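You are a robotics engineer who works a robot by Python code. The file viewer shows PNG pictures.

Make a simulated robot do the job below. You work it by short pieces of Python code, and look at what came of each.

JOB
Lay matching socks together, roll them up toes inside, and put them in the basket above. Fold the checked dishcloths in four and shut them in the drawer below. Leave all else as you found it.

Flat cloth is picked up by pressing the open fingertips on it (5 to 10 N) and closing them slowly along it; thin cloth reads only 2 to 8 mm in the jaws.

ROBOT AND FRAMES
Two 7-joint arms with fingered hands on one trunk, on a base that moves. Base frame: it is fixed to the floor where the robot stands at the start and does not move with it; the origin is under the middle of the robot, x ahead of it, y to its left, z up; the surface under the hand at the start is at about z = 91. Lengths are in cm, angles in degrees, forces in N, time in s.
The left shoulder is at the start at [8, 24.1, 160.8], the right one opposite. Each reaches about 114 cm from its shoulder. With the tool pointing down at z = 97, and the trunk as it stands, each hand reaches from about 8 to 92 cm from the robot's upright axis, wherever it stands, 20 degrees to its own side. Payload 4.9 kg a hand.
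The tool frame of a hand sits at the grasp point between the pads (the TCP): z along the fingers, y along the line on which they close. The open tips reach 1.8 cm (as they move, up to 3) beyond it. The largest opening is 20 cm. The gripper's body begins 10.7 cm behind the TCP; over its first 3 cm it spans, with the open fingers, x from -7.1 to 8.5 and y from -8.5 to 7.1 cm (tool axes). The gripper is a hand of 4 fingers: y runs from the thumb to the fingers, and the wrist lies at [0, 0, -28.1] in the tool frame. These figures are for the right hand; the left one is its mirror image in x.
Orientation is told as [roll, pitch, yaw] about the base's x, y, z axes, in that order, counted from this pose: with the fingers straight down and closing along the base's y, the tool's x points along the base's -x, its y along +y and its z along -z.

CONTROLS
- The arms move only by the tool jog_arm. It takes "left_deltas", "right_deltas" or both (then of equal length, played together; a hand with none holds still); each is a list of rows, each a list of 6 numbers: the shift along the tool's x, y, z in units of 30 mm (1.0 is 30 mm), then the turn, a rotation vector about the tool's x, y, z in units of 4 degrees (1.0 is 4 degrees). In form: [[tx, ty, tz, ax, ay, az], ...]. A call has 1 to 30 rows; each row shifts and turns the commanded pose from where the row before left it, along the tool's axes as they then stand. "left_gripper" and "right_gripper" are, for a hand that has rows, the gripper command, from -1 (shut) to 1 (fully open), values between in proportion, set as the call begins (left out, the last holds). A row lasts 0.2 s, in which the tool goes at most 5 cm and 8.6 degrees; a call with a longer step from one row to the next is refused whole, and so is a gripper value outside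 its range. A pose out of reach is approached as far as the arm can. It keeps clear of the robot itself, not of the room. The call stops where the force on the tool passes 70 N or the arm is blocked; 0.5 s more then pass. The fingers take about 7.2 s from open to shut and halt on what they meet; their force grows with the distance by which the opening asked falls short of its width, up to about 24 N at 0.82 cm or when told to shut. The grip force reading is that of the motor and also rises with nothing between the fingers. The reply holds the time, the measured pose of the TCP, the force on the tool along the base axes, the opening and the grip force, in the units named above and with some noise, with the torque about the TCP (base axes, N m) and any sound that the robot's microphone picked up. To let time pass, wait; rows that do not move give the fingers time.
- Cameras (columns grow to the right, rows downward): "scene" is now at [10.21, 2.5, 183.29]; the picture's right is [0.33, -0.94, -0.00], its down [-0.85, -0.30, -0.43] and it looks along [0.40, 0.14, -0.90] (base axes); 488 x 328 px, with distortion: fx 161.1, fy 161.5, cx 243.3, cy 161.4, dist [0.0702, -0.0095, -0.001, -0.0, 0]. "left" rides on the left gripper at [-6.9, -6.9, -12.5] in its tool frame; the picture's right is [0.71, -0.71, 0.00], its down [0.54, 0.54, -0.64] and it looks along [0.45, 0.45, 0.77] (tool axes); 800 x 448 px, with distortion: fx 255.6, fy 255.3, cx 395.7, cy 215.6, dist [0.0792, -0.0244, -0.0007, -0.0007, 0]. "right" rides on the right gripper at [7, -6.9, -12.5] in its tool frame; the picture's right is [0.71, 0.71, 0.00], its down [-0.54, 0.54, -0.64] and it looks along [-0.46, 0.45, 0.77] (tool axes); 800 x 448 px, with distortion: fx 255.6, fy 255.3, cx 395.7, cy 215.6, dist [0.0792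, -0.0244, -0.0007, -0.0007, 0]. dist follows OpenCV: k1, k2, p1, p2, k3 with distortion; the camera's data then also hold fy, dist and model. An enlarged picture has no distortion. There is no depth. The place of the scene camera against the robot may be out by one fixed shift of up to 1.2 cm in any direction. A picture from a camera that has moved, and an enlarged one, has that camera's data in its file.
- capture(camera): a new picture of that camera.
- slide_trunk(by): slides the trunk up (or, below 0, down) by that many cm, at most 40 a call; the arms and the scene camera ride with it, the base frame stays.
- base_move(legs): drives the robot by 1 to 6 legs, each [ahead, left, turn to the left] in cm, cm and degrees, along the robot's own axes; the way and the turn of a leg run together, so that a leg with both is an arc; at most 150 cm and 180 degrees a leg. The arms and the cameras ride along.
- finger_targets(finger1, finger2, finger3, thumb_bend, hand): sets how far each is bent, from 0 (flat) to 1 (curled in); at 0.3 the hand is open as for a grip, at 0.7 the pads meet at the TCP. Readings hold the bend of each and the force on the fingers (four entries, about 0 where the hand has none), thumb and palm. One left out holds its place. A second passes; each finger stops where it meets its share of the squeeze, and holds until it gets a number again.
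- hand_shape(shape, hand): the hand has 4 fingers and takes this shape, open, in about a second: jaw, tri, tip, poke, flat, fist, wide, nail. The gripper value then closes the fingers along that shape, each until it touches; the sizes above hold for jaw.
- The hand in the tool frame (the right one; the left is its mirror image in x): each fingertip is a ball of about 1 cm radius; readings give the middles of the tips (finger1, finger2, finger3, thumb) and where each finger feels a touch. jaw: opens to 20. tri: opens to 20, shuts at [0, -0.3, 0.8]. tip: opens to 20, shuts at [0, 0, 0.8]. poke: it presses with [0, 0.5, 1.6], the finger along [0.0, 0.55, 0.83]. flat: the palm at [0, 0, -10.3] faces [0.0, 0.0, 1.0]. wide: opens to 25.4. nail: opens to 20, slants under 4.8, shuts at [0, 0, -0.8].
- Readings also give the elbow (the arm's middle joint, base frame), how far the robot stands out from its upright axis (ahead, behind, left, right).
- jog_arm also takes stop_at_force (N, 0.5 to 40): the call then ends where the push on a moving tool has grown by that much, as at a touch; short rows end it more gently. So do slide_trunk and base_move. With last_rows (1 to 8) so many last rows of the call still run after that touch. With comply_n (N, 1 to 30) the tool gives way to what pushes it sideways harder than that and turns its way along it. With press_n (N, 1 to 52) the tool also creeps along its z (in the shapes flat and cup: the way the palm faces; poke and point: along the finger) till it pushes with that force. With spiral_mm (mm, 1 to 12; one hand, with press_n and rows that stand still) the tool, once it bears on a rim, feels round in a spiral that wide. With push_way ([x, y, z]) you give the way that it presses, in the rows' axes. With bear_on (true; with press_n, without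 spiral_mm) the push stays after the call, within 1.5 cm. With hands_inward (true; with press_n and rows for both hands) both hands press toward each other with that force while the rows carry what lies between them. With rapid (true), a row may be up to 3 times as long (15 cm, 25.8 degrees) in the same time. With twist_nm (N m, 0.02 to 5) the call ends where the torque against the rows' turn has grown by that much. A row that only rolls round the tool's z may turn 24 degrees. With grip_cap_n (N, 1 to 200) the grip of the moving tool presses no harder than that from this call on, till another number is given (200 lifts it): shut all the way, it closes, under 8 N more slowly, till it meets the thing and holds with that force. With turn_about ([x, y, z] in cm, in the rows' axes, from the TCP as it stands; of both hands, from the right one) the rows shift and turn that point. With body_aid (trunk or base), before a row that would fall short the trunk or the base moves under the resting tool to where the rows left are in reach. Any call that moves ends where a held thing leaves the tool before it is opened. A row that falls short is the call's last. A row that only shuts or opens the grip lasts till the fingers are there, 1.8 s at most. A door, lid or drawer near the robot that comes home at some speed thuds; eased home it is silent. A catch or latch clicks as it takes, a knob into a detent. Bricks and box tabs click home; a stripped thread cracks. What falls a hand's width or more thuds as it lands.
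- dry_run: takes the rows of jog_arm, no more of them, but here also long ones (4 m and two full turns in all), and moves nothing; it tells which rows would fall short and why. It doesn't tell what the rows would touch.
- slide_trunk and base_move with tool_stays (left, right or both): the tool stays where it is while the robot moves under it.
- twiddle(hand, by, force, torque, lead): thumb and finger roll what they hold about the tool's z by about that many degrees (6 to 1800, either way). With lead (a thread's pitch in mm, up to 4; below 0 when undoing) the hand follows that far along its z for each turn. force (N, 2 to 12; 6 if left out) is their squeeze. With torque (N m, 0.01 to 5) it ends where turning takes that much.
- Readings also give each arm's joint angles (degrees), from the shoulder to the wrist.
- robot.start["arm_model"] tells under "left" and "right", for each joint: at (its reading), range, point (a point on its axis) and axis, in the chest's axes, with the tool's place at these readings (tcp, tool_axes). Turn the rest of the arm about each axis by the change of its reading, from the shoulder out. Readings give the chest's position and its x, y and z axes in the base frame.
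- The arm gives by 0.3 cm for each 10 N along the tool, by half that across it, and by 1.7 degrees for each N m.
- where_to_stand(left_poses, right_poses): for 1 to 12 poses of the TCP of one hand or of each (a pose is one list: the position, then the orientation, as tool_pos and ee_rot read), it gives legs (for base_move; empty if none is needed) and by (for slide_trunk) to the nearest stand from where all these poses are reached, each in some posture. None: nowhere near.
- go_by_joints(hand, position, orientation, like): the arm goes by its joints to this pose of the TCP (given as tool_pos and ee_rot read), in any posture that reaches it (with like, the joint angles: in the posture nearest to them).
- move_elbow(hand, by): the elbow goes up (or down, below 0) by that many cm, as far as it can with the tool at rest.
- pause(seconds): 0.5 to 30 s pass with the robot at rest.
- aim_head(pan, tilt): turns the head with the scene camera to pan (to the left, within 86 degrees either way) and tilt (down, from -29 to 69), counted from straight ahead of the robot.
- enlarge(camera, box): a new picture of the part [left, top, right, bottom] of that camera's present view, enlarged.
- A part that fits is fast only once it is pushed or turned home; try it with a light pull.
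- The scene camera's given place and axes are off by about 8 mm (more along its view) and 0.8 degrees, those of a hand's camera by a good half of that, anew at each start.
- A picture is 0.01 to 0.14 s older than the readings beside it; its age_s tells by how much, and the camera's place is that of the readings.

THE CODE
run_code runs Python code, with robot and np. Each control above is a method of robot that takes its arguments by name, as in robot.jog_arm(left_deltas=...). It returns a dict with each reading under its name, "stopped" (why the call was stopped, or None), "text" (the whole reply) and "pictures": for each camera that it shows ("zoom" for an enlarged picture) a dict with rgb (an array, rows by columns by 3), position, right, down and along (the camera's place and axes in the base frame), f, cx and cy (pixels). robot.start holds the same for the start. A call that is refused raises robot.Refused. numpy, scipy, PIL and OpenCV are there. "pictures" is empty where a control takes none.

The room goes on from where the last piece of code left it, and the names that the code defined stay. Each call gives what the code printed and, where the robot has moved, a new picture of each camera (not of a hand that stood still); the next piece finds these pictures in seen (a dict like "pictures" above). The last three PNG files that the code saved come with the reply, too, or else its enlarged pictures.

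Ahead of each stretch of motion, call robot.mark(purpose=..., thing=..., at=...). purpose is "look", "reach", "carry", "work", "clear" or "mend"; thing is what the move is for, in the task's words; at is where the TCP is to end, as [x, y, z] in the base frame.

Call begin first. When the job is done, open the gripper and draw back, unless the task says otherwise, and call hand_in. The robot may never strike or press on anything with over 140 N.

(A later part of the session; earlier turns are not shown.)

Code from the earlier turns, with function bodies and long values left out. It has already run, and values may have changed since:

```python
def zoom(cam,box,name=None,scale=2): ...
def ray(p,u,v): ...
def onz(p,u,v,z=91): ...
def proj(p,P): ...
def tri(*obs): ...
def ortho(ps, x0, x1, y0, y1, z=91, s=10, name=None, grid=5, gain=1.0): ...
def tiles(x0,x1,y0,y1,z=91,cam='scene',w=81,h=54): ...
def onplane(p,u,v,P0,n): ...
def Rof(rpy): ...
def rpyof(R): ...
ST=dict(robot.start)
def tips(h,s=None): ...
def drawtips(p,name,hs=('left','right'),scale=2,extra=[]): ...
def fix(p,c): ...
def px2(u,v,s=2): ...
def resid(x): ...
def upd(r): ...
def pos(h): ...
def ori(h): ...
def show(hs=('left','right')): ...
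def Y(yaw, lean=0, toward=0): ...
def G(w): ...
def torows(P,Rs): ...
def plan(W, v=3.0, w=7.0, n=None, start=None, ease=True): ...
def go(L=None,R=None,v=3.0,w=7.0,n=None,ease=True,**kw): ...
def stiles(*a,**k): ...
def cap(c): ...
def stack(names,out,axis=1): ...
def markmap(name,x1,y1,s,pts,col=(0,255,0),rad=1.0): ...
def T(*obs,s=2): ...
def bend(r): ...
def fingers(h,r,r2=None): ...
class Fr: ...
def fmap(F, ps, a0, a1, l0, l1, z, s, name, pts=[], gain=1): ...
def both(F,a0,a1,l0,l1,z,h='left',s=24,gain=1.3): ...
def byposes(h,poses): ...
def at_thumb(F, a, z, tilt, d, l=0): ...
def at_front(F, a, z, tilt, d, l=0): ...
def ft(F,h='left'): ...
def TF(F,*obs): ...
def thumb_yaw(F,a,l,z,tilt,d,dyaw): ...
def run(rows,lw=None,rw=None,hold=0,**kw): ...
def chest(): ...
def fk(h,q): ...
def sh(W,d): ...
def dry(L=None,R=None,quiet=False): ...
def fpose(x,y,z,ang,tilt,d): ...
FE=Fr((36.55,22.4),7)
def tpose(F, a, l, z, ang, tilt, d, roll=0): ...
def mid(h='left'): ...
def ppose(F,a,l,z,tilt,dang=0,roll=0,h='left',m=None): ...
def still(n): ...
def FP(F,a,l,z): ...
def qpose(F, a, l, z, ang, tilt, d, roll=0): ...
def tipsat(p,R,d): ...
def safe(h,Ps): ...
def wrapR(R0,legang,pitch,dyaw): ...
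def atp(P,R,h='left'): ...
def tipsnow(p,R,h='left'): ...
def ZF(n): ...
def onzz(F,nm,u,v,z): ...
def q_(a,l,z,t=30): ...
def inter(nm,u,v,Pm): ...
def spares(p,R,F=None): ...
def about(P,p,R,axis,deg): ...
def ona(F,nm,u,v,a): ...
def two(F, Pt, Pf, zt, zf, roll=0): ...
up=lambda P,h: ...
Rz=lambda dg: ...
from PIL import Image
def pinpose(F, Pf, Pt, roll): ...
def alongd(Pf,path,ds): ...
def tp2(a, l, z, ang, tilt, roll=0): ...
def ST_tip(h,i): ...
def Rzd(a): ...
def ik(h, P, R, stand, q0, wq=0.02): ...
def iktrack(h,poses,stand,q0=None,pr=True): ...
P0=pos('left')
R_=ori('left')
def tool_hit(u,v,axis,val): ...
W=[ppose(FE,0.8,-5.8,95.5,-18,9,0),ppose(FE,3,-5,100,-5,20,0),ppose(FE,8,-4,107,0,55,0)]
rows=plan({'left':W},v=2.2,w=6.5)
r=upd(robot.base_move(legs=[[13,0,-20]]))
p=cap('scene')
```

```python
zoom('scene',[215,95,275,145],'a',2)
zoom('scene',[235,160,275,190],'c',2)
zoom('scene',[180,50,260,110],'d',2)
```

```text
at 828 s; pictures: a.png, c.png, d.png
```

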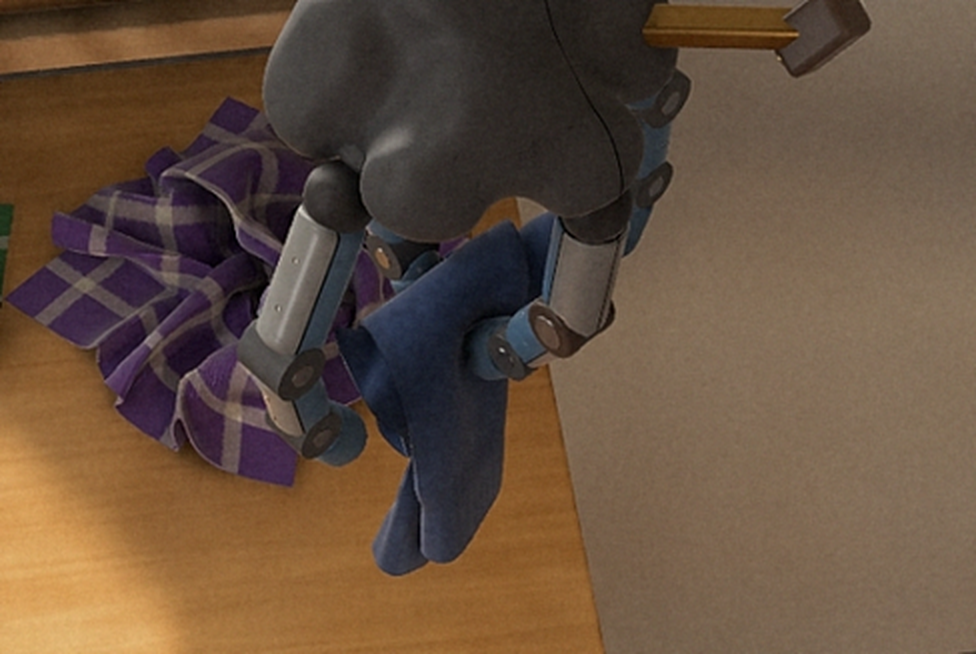

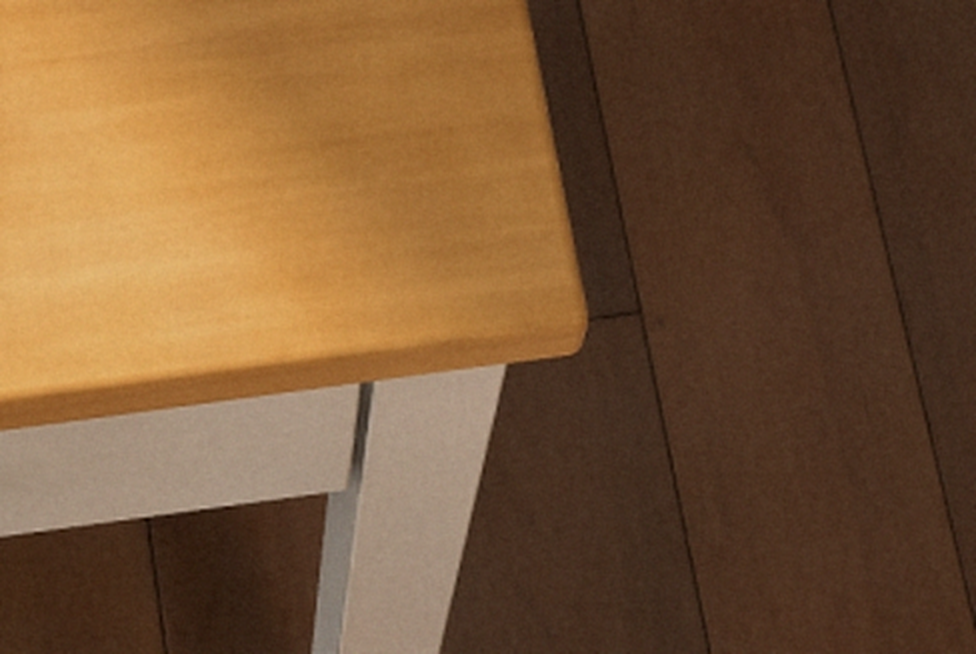

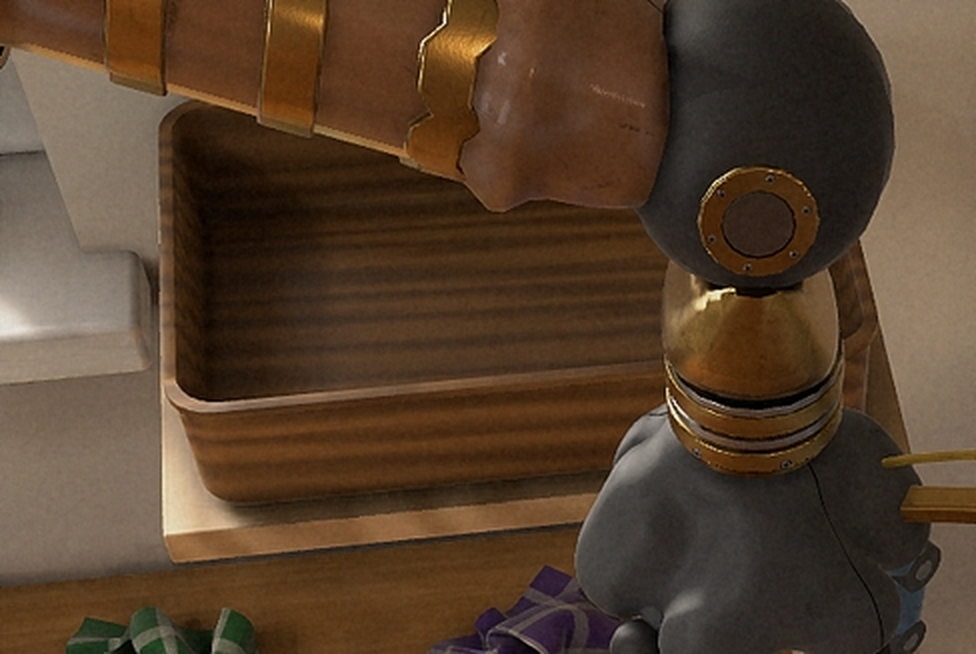

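```python
print('table corner',np.round(onzz(FE,'c',586,310,91.2),2),'front edge',np.round(onzz(FE,'c',10,398,91.2),2))
print('shelf FL',np.round(onzz(FE,'d',165,536,115.7),1),'botFL',np.round(onzz(FE,'d',205,506,115.7),1))
for z in (121,121.6,122.2): print(z,[np.round(onzz(FE,'d',u,v,z)[:2],1).tolist() for u,v in ((165,412),(160,98),(600,374),(880,335))])
print('wall/sill',np.round(onzz(FE,'d',80,248,110),1))
print('thumb tip check',np.round(proj(ZF('a'),[tips('left')[3]])*2,0), np.round(proj(ZF('a'),[tips('left')[2]])*2,0))
# cuff ends: intersect with the vertical plane through the pinch
p=ZF('a'); n=ori('left')[:,1]; c=pos('left')
for nm,(u,v) in dict(U=(395,575),L=(440,562),Lr=(500,480)).items():
    o,d=ray(p,u/2,v/2)
    print(nm,[np.round(ori('left').T@(o+d*((c+n*k-o)@n)/(d@n)-c),1).tolist() for k in (-1.5,0,1.5)])
```

```text
table corner [  0.27 -36.82  91.2 ] front edge [  0.   -21.08  91.2 ]
shelf FL [ 38.4  -4.7 115.7] botFL [ 40.   -6.6 115.7]
121 [[40.3, -6.2], [62.0, -6.3], [39.9, -25.9], [40.6, -39.0]]
121.6 [[39.6, -6.4], [61.0, -6.4], [39.2, -25.9], [39.9, -38.8]]
122.2 [[38.9, -6.6], [60.1, -6.6], [38.5, -25.8], [39.2, -38.7]]
wall/sill [ 66.5   1.2 110. ]
thumb tip check [[481. 347.]] [[330. 436.]]
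U [[5.4, -1.5, 10.1], [4.1, 0.0, 13.2], [2.9, 1.5, 16.3]]
L [[2.9, -1.5, 11.7], [1.6, 0.0, 14.9], [0.2, 1.5, 18.1]]
Lr [[-0.5, -1.5, 9.2], [-2.0, 0.0, 12.3], [-3.4, 1.5, 15.3]]
at 828 s; pictures: none, as the robot has not moved
```

```python
W=[ppose(FE,25,-28.5,126,0,50,0),ppose(FE,34,-26.5,133.5,-3,66,0),ppose(FE,45,-24.3,134,-7,78,0),ppose(FE,50,-23.5,131.5,-10,80,0),ppose(FE,50.3,-23.7,127.8,-13,80,0)]
if dry(L=W):
    robot.mark(purpose='carry',thing='blue sock roll into the basket',at=W[-1][0].round(1).tolist())
    r=go(L=W,v=3.0,w=6)
    show(['left']); ft(FE)
    zoom('left',[250,60,550,360],'b',2)
    zoom('scene',[185,40,275,105],'a',2)
```

```text
every row is in reach
t 832.5 stopped None
  left p [89.28, 4.27, 128.72] rpy [12.8, -0.2, -2.9] F [-1.7, 0.4, 0.5] w 5.05 g 0.0 ff [0.0, 0.1, 0.0, 0.0, 0.1, 0.0]
     j [35.6, 96.0, -105.7, 65.3, 92.9, -87.2, 136.2] elb [57.8, 25.7, 164.0] tips [[-6.48, 0.05, 0.85], [-0.08, 1.87, 1.12], [6.53, 0.02, 0.84], [-0.01, -1.01, 0.69]]
front,rear: [array([ 50.56, -22.39, 128.04]), array([ 50.  , -25.24, 127.82])]
at 833 s; pictures: scene, left, b.png, a.png
```

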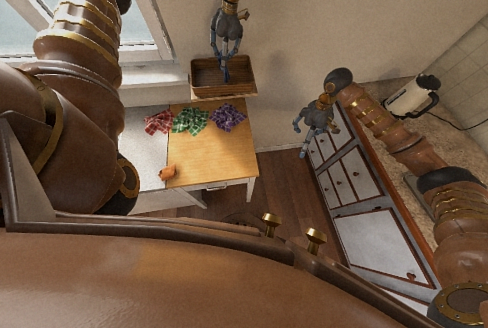

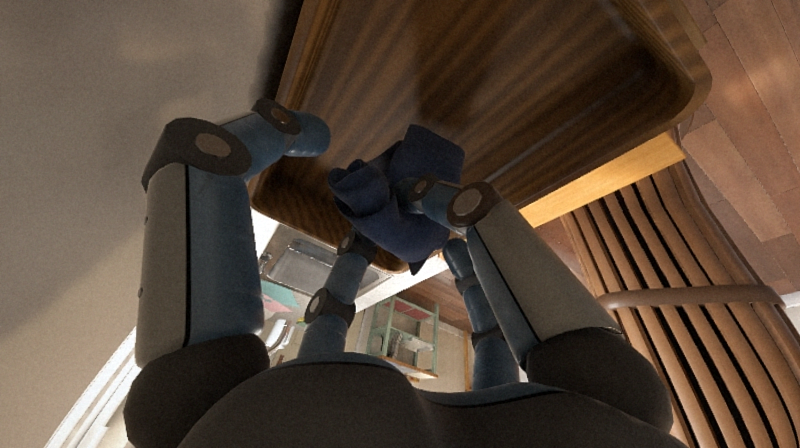

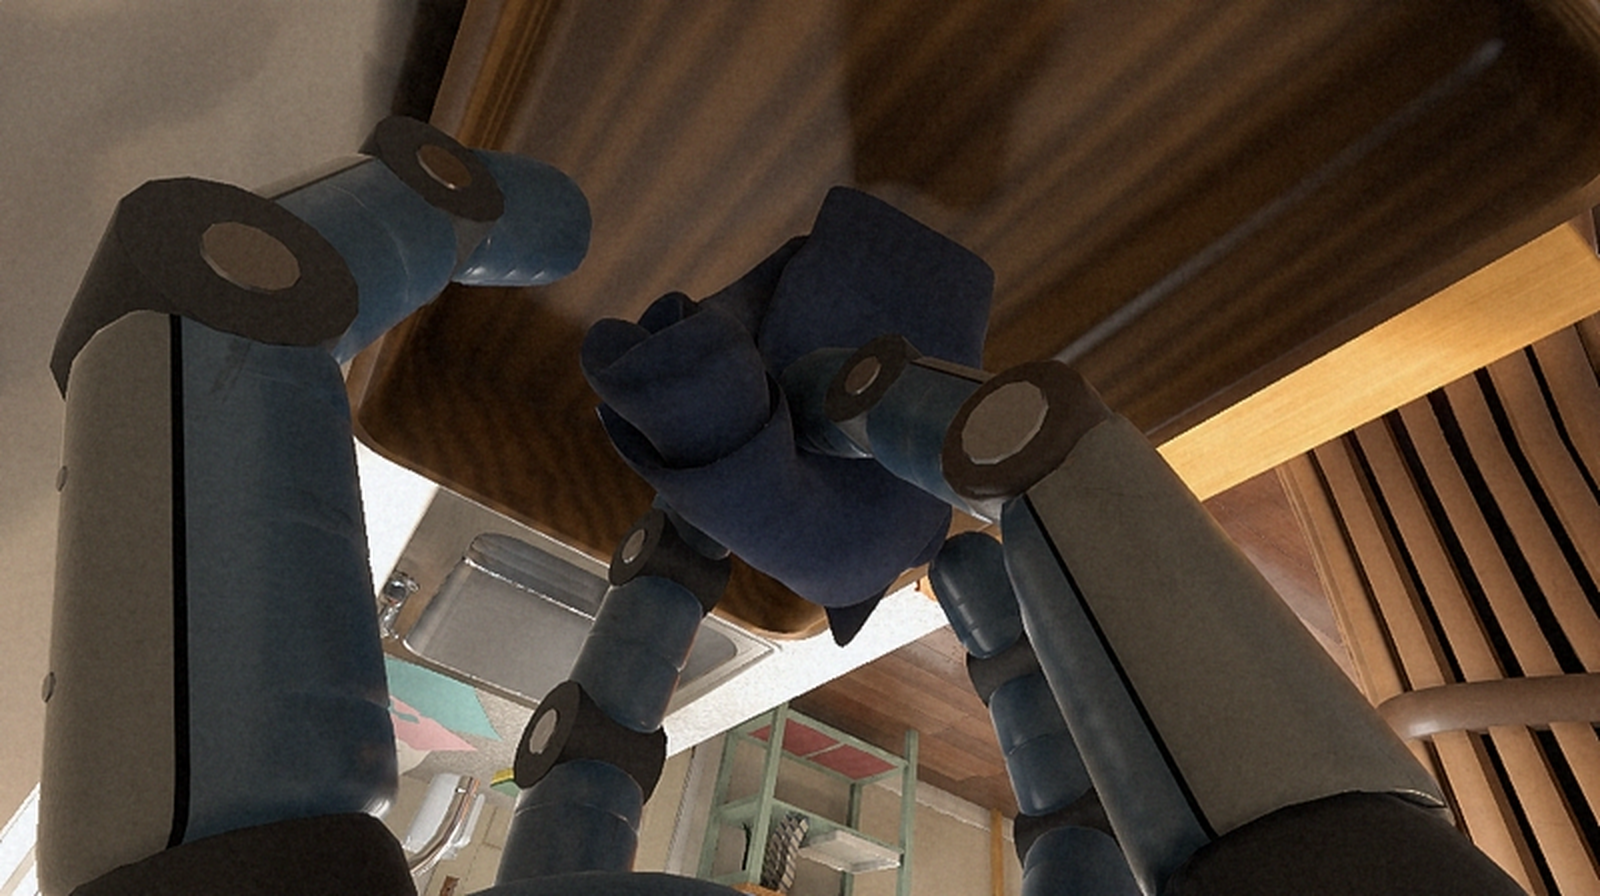

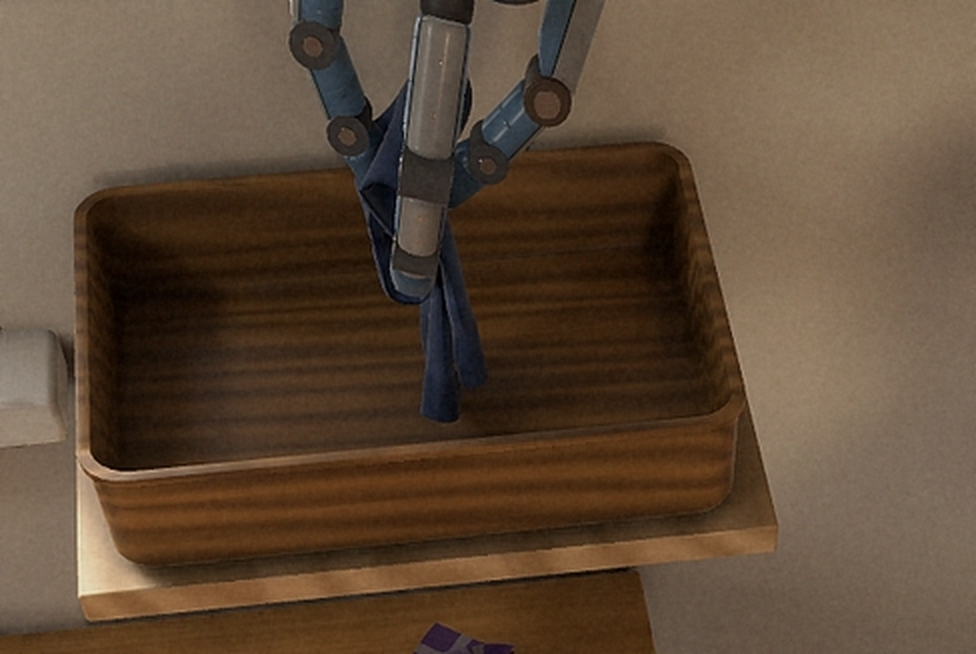

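```python
print('L left corner',TF(FE,('b',992,268),('a',474,387)))
for a in (43,45,47,49): print(a,np.round(ona(FE,'a',440,420,a),1),np.round(ona(FE,'a',474,387,a),1),np.round(ona(FE,'b',835,187,a+4),1),np.round(ona(FE,'a',410,303,a),1))
print('rim corners hand cam',[np.round(onzz(FE,'b',u,v,121.6),1).tolist() for u,v in ((352,440),(800,640),(465,0))])
```

```text
L left corner (array([ 45.55, -25.75, 119.8 ]), [0.05, 0.05])
43 [ 43.  -23.9 120.1] [ 43.  -25.7 121.8] [ 47.  -17.3 105.4] [ 43.  -23.1 126.6]
45 [ 45.  -23.9 118.4] [ 45.  -25.8 120.2] [ 49.  -21.6 113.6] [ 45.  -23.1 125.1]
47 [ 47.  -23.9 116.8] [ 47.  -25.9 118.6] [ 51.  -25.8 121.8] [ 47.  -23.1 123.6]
49 [ 49.  -24.  115.1] [ 49.  -26.  116.9] [ 53.  -30.1 130. ] [ 49.  -23.1 122.1]
rim corners hand cam [[59.1, -5.1, 121.6], [38.3, -6.3, 121.6], [60.0, -24.0, 121.6]]
at 833 s; pictures: none, as the robot has not moved
```

```python
W=[(-23.8,126.8,-15),(-24.2,125.7,-17),(-25.1,124.7,-19),(-26.2,123.7,-21),(-27.4,122.8,-22),(-28.6,122.0,-22),(-29.7,121.4,-20),(-30.6,121.0,-16),(-31.1,120.7,-10),(-31.1,120.6,-4)]
Ps=[ppose(FE,50.3-0.03*i,l,z,t,80+0.6*i,0) for i,(l,z,t) in enumerate(W)]
robot.mark(purpose='carry',thing='blue sock roll: set it on its cuffs',at=Ps[-1][0].round(1).tolist())
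r=run(safe('left',Ps),hold=1)
show(['left']); ft(FE)
zoom('left',[250,60,550,360],'b',2)
zoom('scene',[205,55,265,100],'a',2)
```

```text
max step 1.5227174914584718 6.02989808806425
t 835.9 stopped None
  left p [89.93, -2.72, 121.38] rpy [4.1, 0.0, 2.3] F [-1.9, -1.2, 0.2] w 5.05 g 0.1 ff [0.0, 0.1, 0.1, 0.0, 0.0, 0.1]
     j [30.7, 88.7, -104.2, 57.6, 93.6, -80.1, 139.3] elb [58.4, 21.9, 158.5] tips [[-6.48, 0.05, 0.85], [-0.08, 1.87, 1.12], [6.53, 0.02, 0.84], [-0.01, -1.01, 0.69]]
front,rear: [array([ 50.16, -29.51, 120.4 ]), array([ 49.85, -32.39, 120.62])]
at 836 s; pictures: scene, left, b.png, a.png
```

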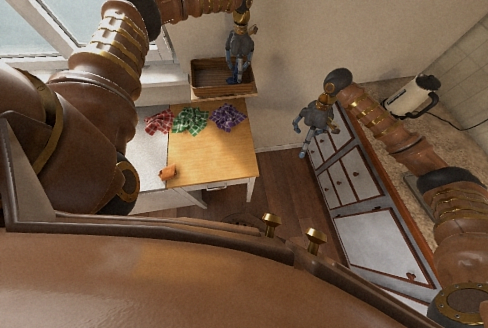

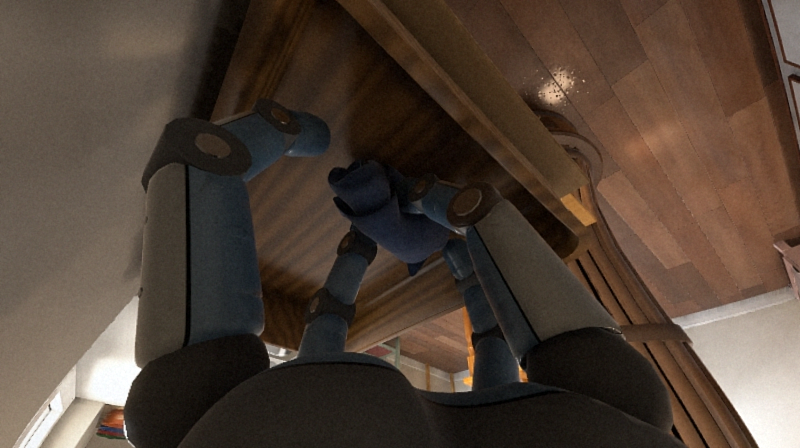

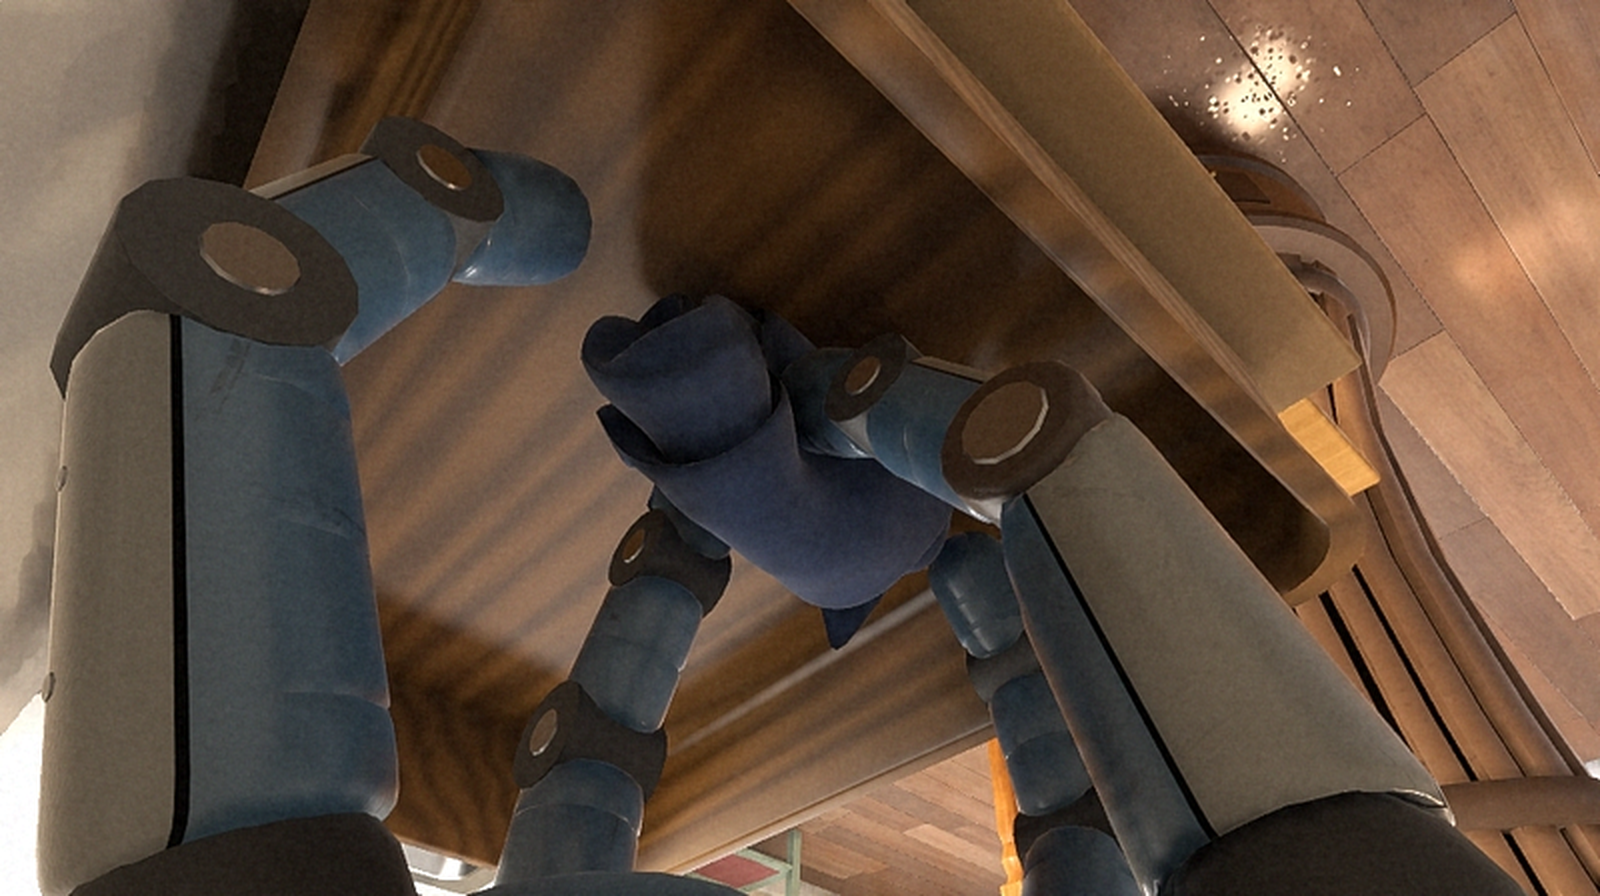

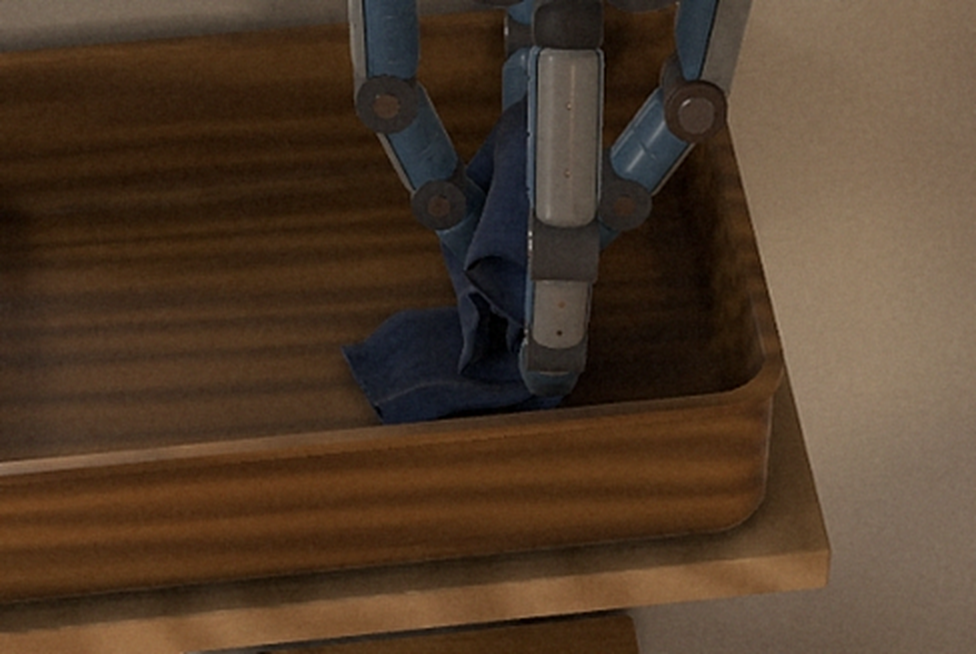

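```python
W=[(-30.7,120.6,3),(-30.1,120.55,10),(-29.4,120.4,17),(-28.7,120.2,24),(-28.1,119.95,30),(-27.6,119.7,36),(-27.3,119.55,41)]
Ps=[ppose(FE,50.0-0.1*i,l,z,t,87+2*i,0) for i,(l,z,t) in enumerate(W)]
rows=safe('left',Ps)
d_=robot.dry_run(left_deltas=rows['left']); print(d_['text'][:100])
robot.mark(purpose='work',thing='blue sock roll: last half turn onto the cuffs',at=Ps[-1][0].round(1).tolist())
r=run(rows,hold=1)
show(['left']); ft(FE)
zoom('left',[250,60,550,360],'b',2)
zoom('scene',[200,55,260,100],'a',2)
```

```text
max step 0.8479978201947251 7.300431550195959
every row is in reach
left fingertips at the last pose, as now bent (base frame): [[95.2, 2.8, 119.9
t 838.6 stopped None
  left p [88.8, 1.57, 120.55] rpy [-41.0, 0.3, 15.8] F [-0.5, -1.7, 2.0] w 5.05 g 0.1 ff [0.0, 0.0, 0.1, 0.0, 0.0, 0.0]
     j [60.6, 72.5, -91.6, 78.4, 101.4, -53.1, 134.1] elb [48.8, 42.1, 147.0] tips [[-6.48, 0.05, 0.85], [-0.07, 1.79, 1.02], [6.53, 0.02, 0.84], [-0.02, -0.96, 0.8]]
front,rear: [array([ 49.28, -26.36, 118.61]), array([ 49.53, -28.27, 120.58])]
at 839 s; pictures: scene, left, b.png, a.png
```

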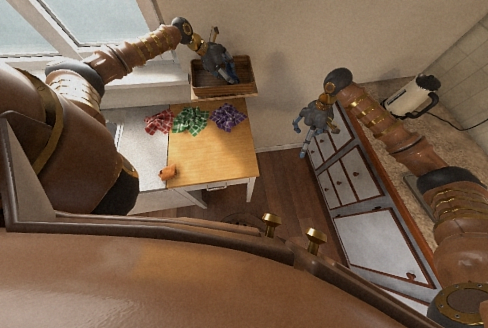

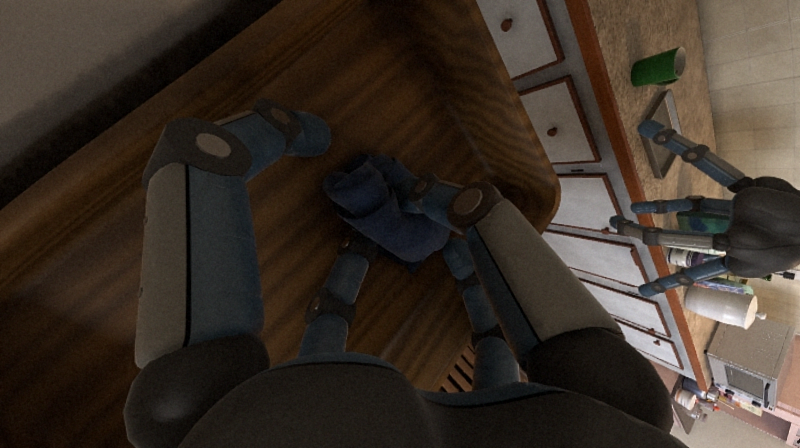

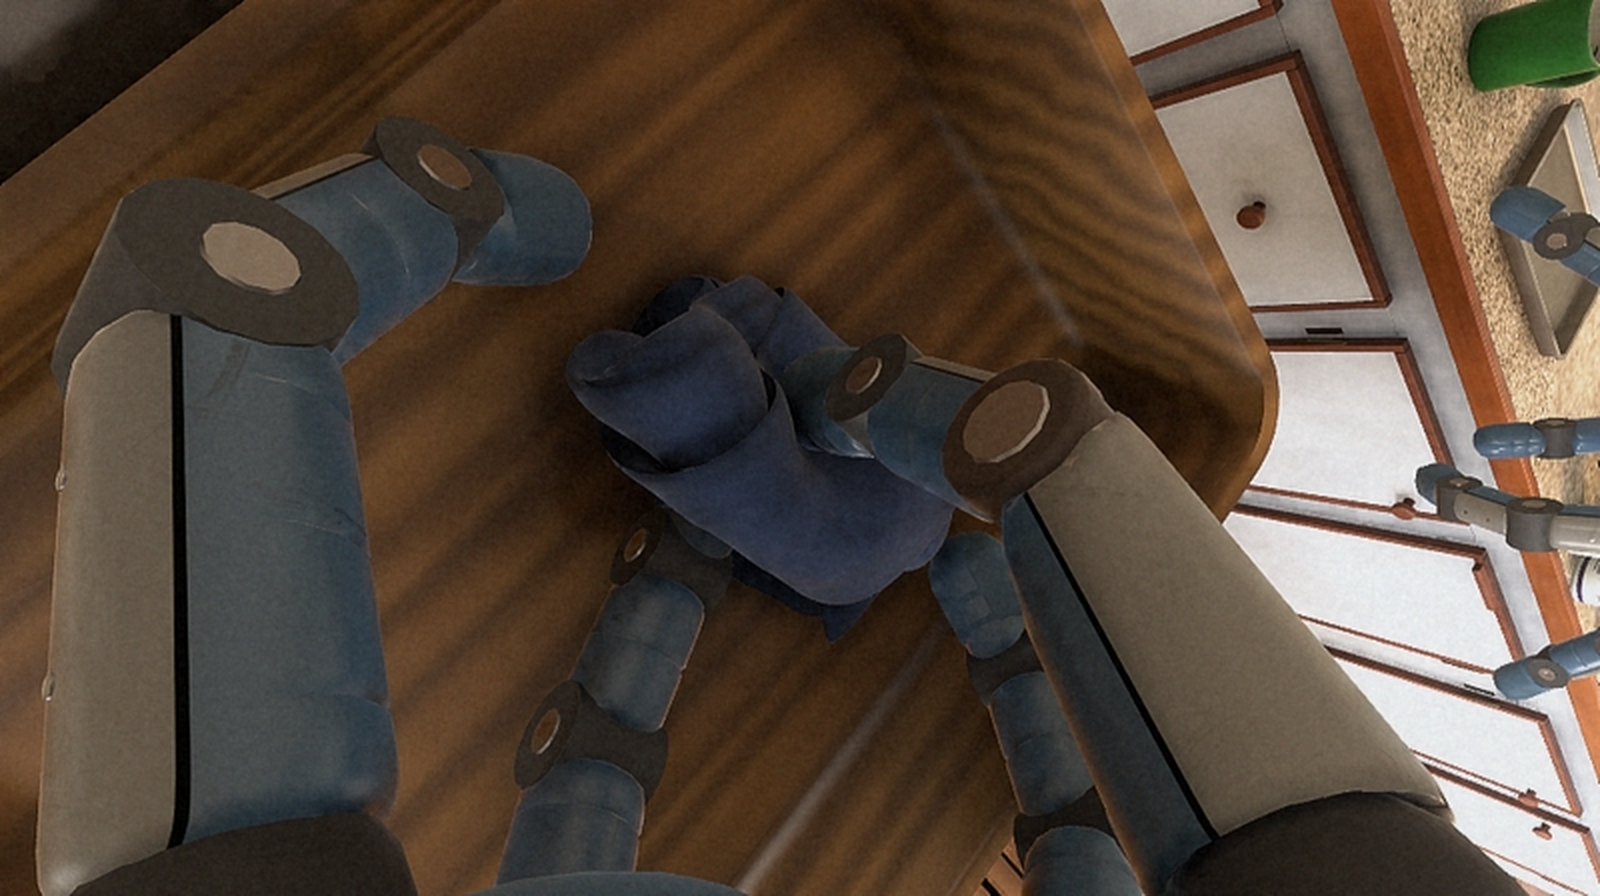

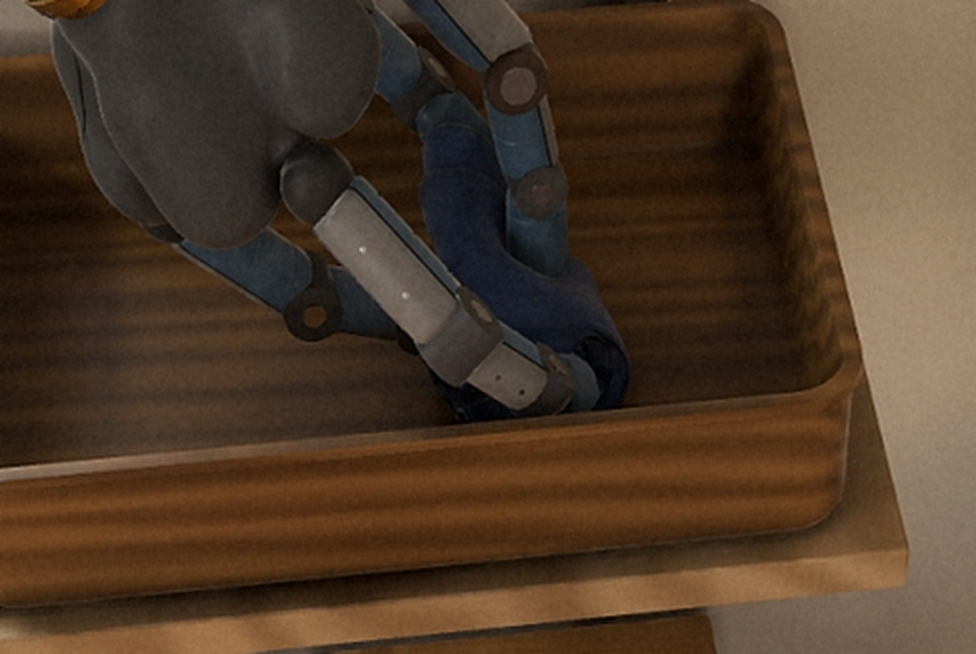

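```python
r=upd(robot.finger_targets(hand='left',thumb_bend=bend(1.7),finger2=bend(1.8)))
print(ST['left_fingertips'])
tm=np.array(ST['left_fingertips'][3])
W=[(-28.5,120.8,34),(-28.4,120.45,26.5),(-28.3,120.1,19),(-28.25,119.75,11.5),(-28.2,119.45,4),(-28.2,119.2,-3),(-28.2,119.0,-9)]
Ps=[ppose(FE,49.5,l,z,t,99,0,m=tm) for l,z,t in W]
robot.mark(purpose='carry',thing='blue sock roll: lay it down in the basket',at=Ps[-1][0].round(1).tolist())
r=run(safe('left',Ps),hold=1)
show(['left']); ft(FE)
zoom('scene',[200,55,260,100],'c',2)
if not r['bad'] and ST['left_wrist_force'][2]<12:
    r=upd(robot.finger_targets(hand='left',finger2=bend(6.0)))
    r=upd(robot.pause(seconds=1.5))
    show(['left']); ft(FE)
zoom('left',[250,60,550,360],'b',2)
zoom('scene',[200,55,260,100],'a',2)
```

```text
[[-6.48, 0.05, 0.85], [0.04, 2.2, 1.02], [6.53, 0.02, 0.84], [0.06, -1.68, 0.78]]
max step 0.4137575121198258 7.500000000000006
t 841.9 stopped None
  left p [88.78, 1.76, 120.13] rpy [9.1, -0.3, 16.4] F [-2.0, -1.0, 2.7] w 5.21 g 0.0 ff [0.0, 0.0, 0.0, 0.0, 0.0, 0.0]
     j [32.7, 89.3, -107.5, 59.2, 93.9, -82.2, 153.0] elb [58.2, 23.5, 158.7] tips [[-6.48, 0.05, 0.85], [-0.01, 1.95, 0.9], [6.53, 0.02, 0.84], [0.06, -1.68, 0.78]]
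front,rear: [array([ 49.  , -24.81, 119.55]), array([ 49.52, -28.38, 119.09])]
t 845.2 stopped None
  left p [88.75, 1.85, 120.1] rpy [9.1, -0.3, 16.4] F [-1.4, -0.2, 4.0] w 5.19 g 0.2 ff [0.0, 0.0, 0.0, 0.0, 0.0, 0.1]
     j [32.7, 89.2, -107.6, 59.2, 93.8, -82.2, 153.0] elb [58.2, 23.5, 158.7] tips [[-6.48, 0.05, 0.85], [0.04, 3.48, 0.89], [6.53, 0.02, 0.84], [-0.09, -1.6, 0.68]]
front,rear: [array([ 48.68, -23.24, 119.77]), array([ 49.64, -28.2 , 119.18])]
at 845 s; pictures: scene, left, c.png, b.png, a.png
```

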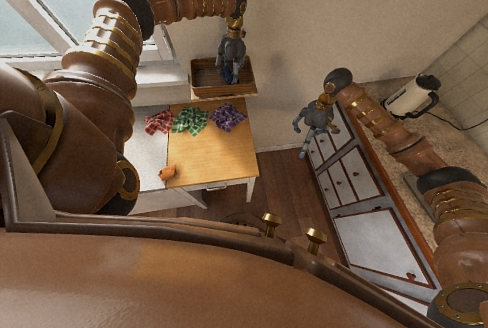

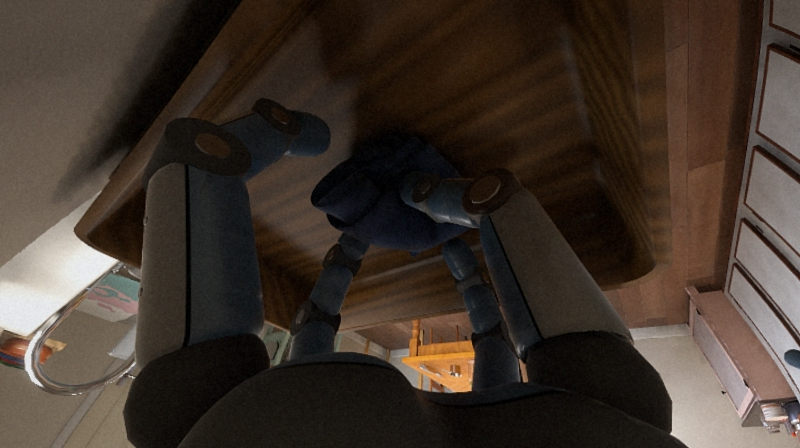

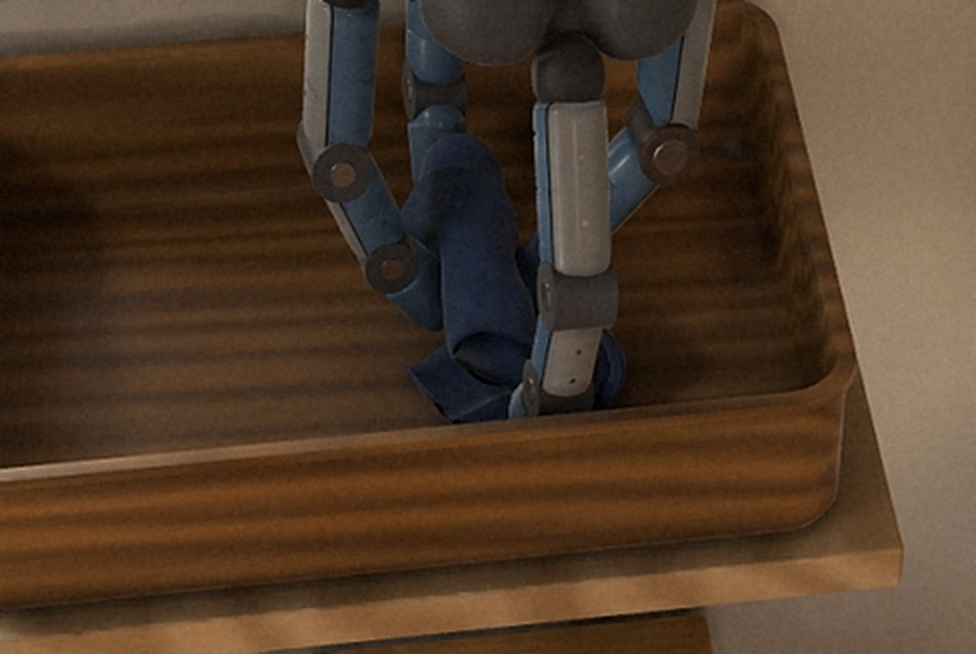

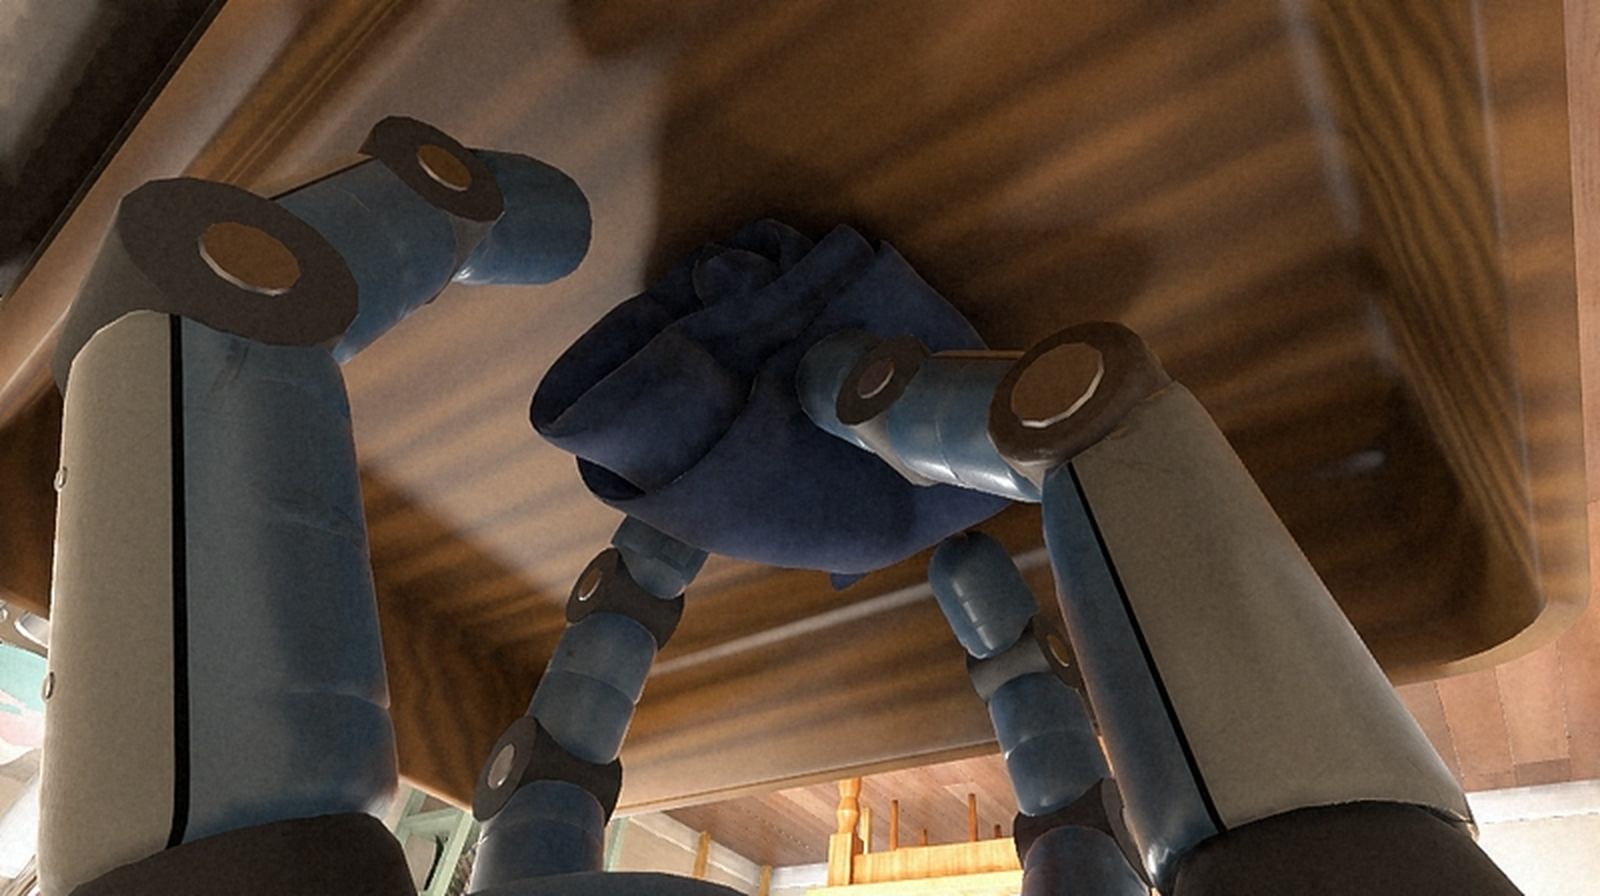

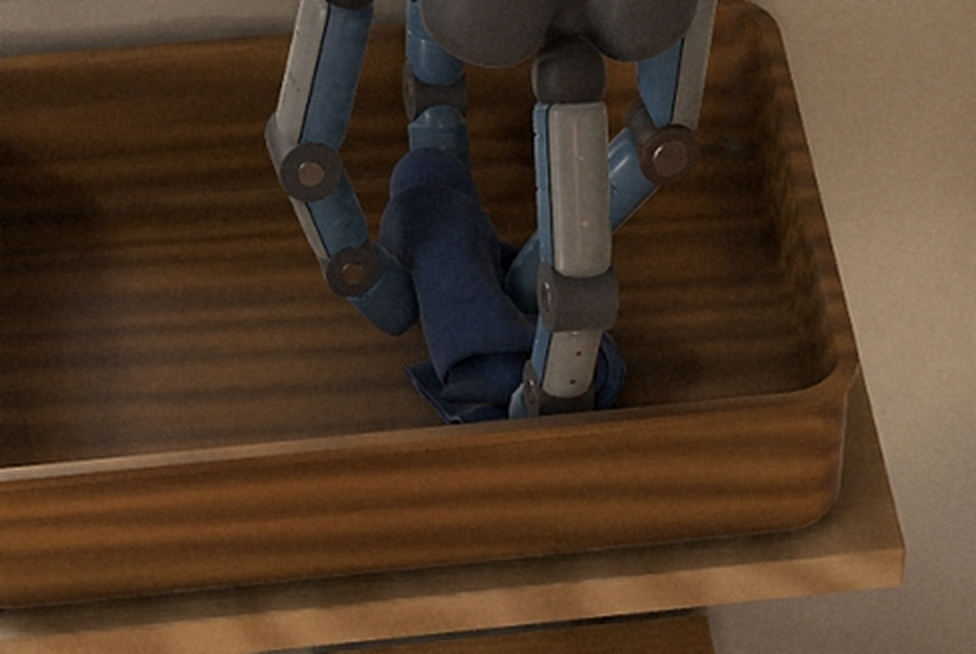

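```python
r=upd(robot.pause(seconds=2.0))
show(['left']); ft(FE)
zoom('scene',[200,55,260,100],'a',2)
```

```text
t 847.2 stopped None
  left p [88.75, 1.85, 120.1] rpy [9.1, -0.3, 16.4] F [-1.4, -0.2, 4.0] w 5.19 g 0.1 ff [0.0, 0.0, 0.0, 0.0, 0.0, 0.0]
     j [32.7, 89.2, -107.6, 59.2, 93.8, -82.2, 153.0] elb [58.2, 23.5, 158.7] tips [[-6.48, 0.05, 0.85], [-0.05, 4.59, 0.96], [6.53, 0.02, 0.84], [-0.09, -1.6, 0.68]]
front,rear: [array([ 48.59, -22.13, 119.88]), array([ 49.64, -28.2 , 119.18])]
at 847 s; pictures: scene, a.png
```

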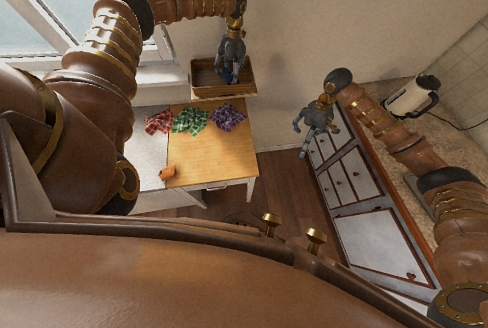

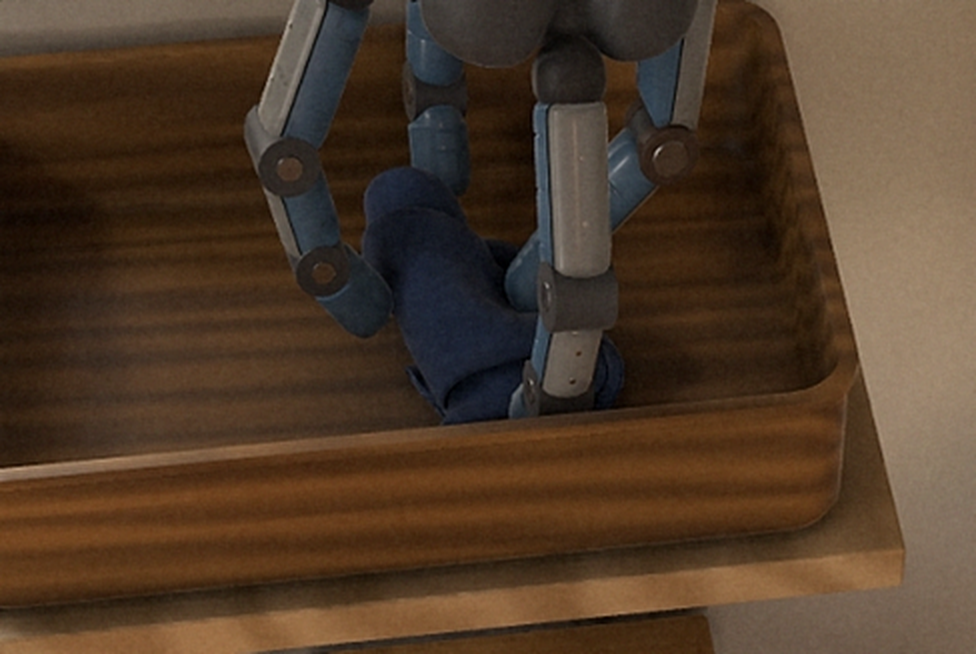

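```python
r=upd(robot.pause(seconds=2.5))
show(['left']); ft(FE)
zoom('scene',[200,55,260,100],'a',2)
zoom('left',[280,100,520,340],'b',2)
im=np.array(Image.open('b.png')); Image.fromarray(np.clip(255*(im/255.)**.6,0,255).astype(np.uint8)).save('b.png')
```

```text
t 849.7 stopped None
  left p [88.75, 1.86, 120.1] rpy [9.1, -0.3, 16.4] F [-1.3, -0.2, 4.1] w 5.19 g 0.1 ff [0.1, 0.0, 0.0, 0.1, 0.0, 0.1]
     j [32.7, 89.2, -107.6, 59.2, 93.8, -82.2, 153.0] elb [58.2, 23.5, 158.7] tips [[-6.48, 0.05, 0.85], [-0.01, 6.0, 0.79], [6.53, 0.02, 0.84], [-0.09, -1.6, 0.68]]
front,rear: [array([ 48.33, -20.78, 120.27]), array([ 49.64, -28.19, 119.18])]
at 850 s; pictures: scene, a.png, b.png
```

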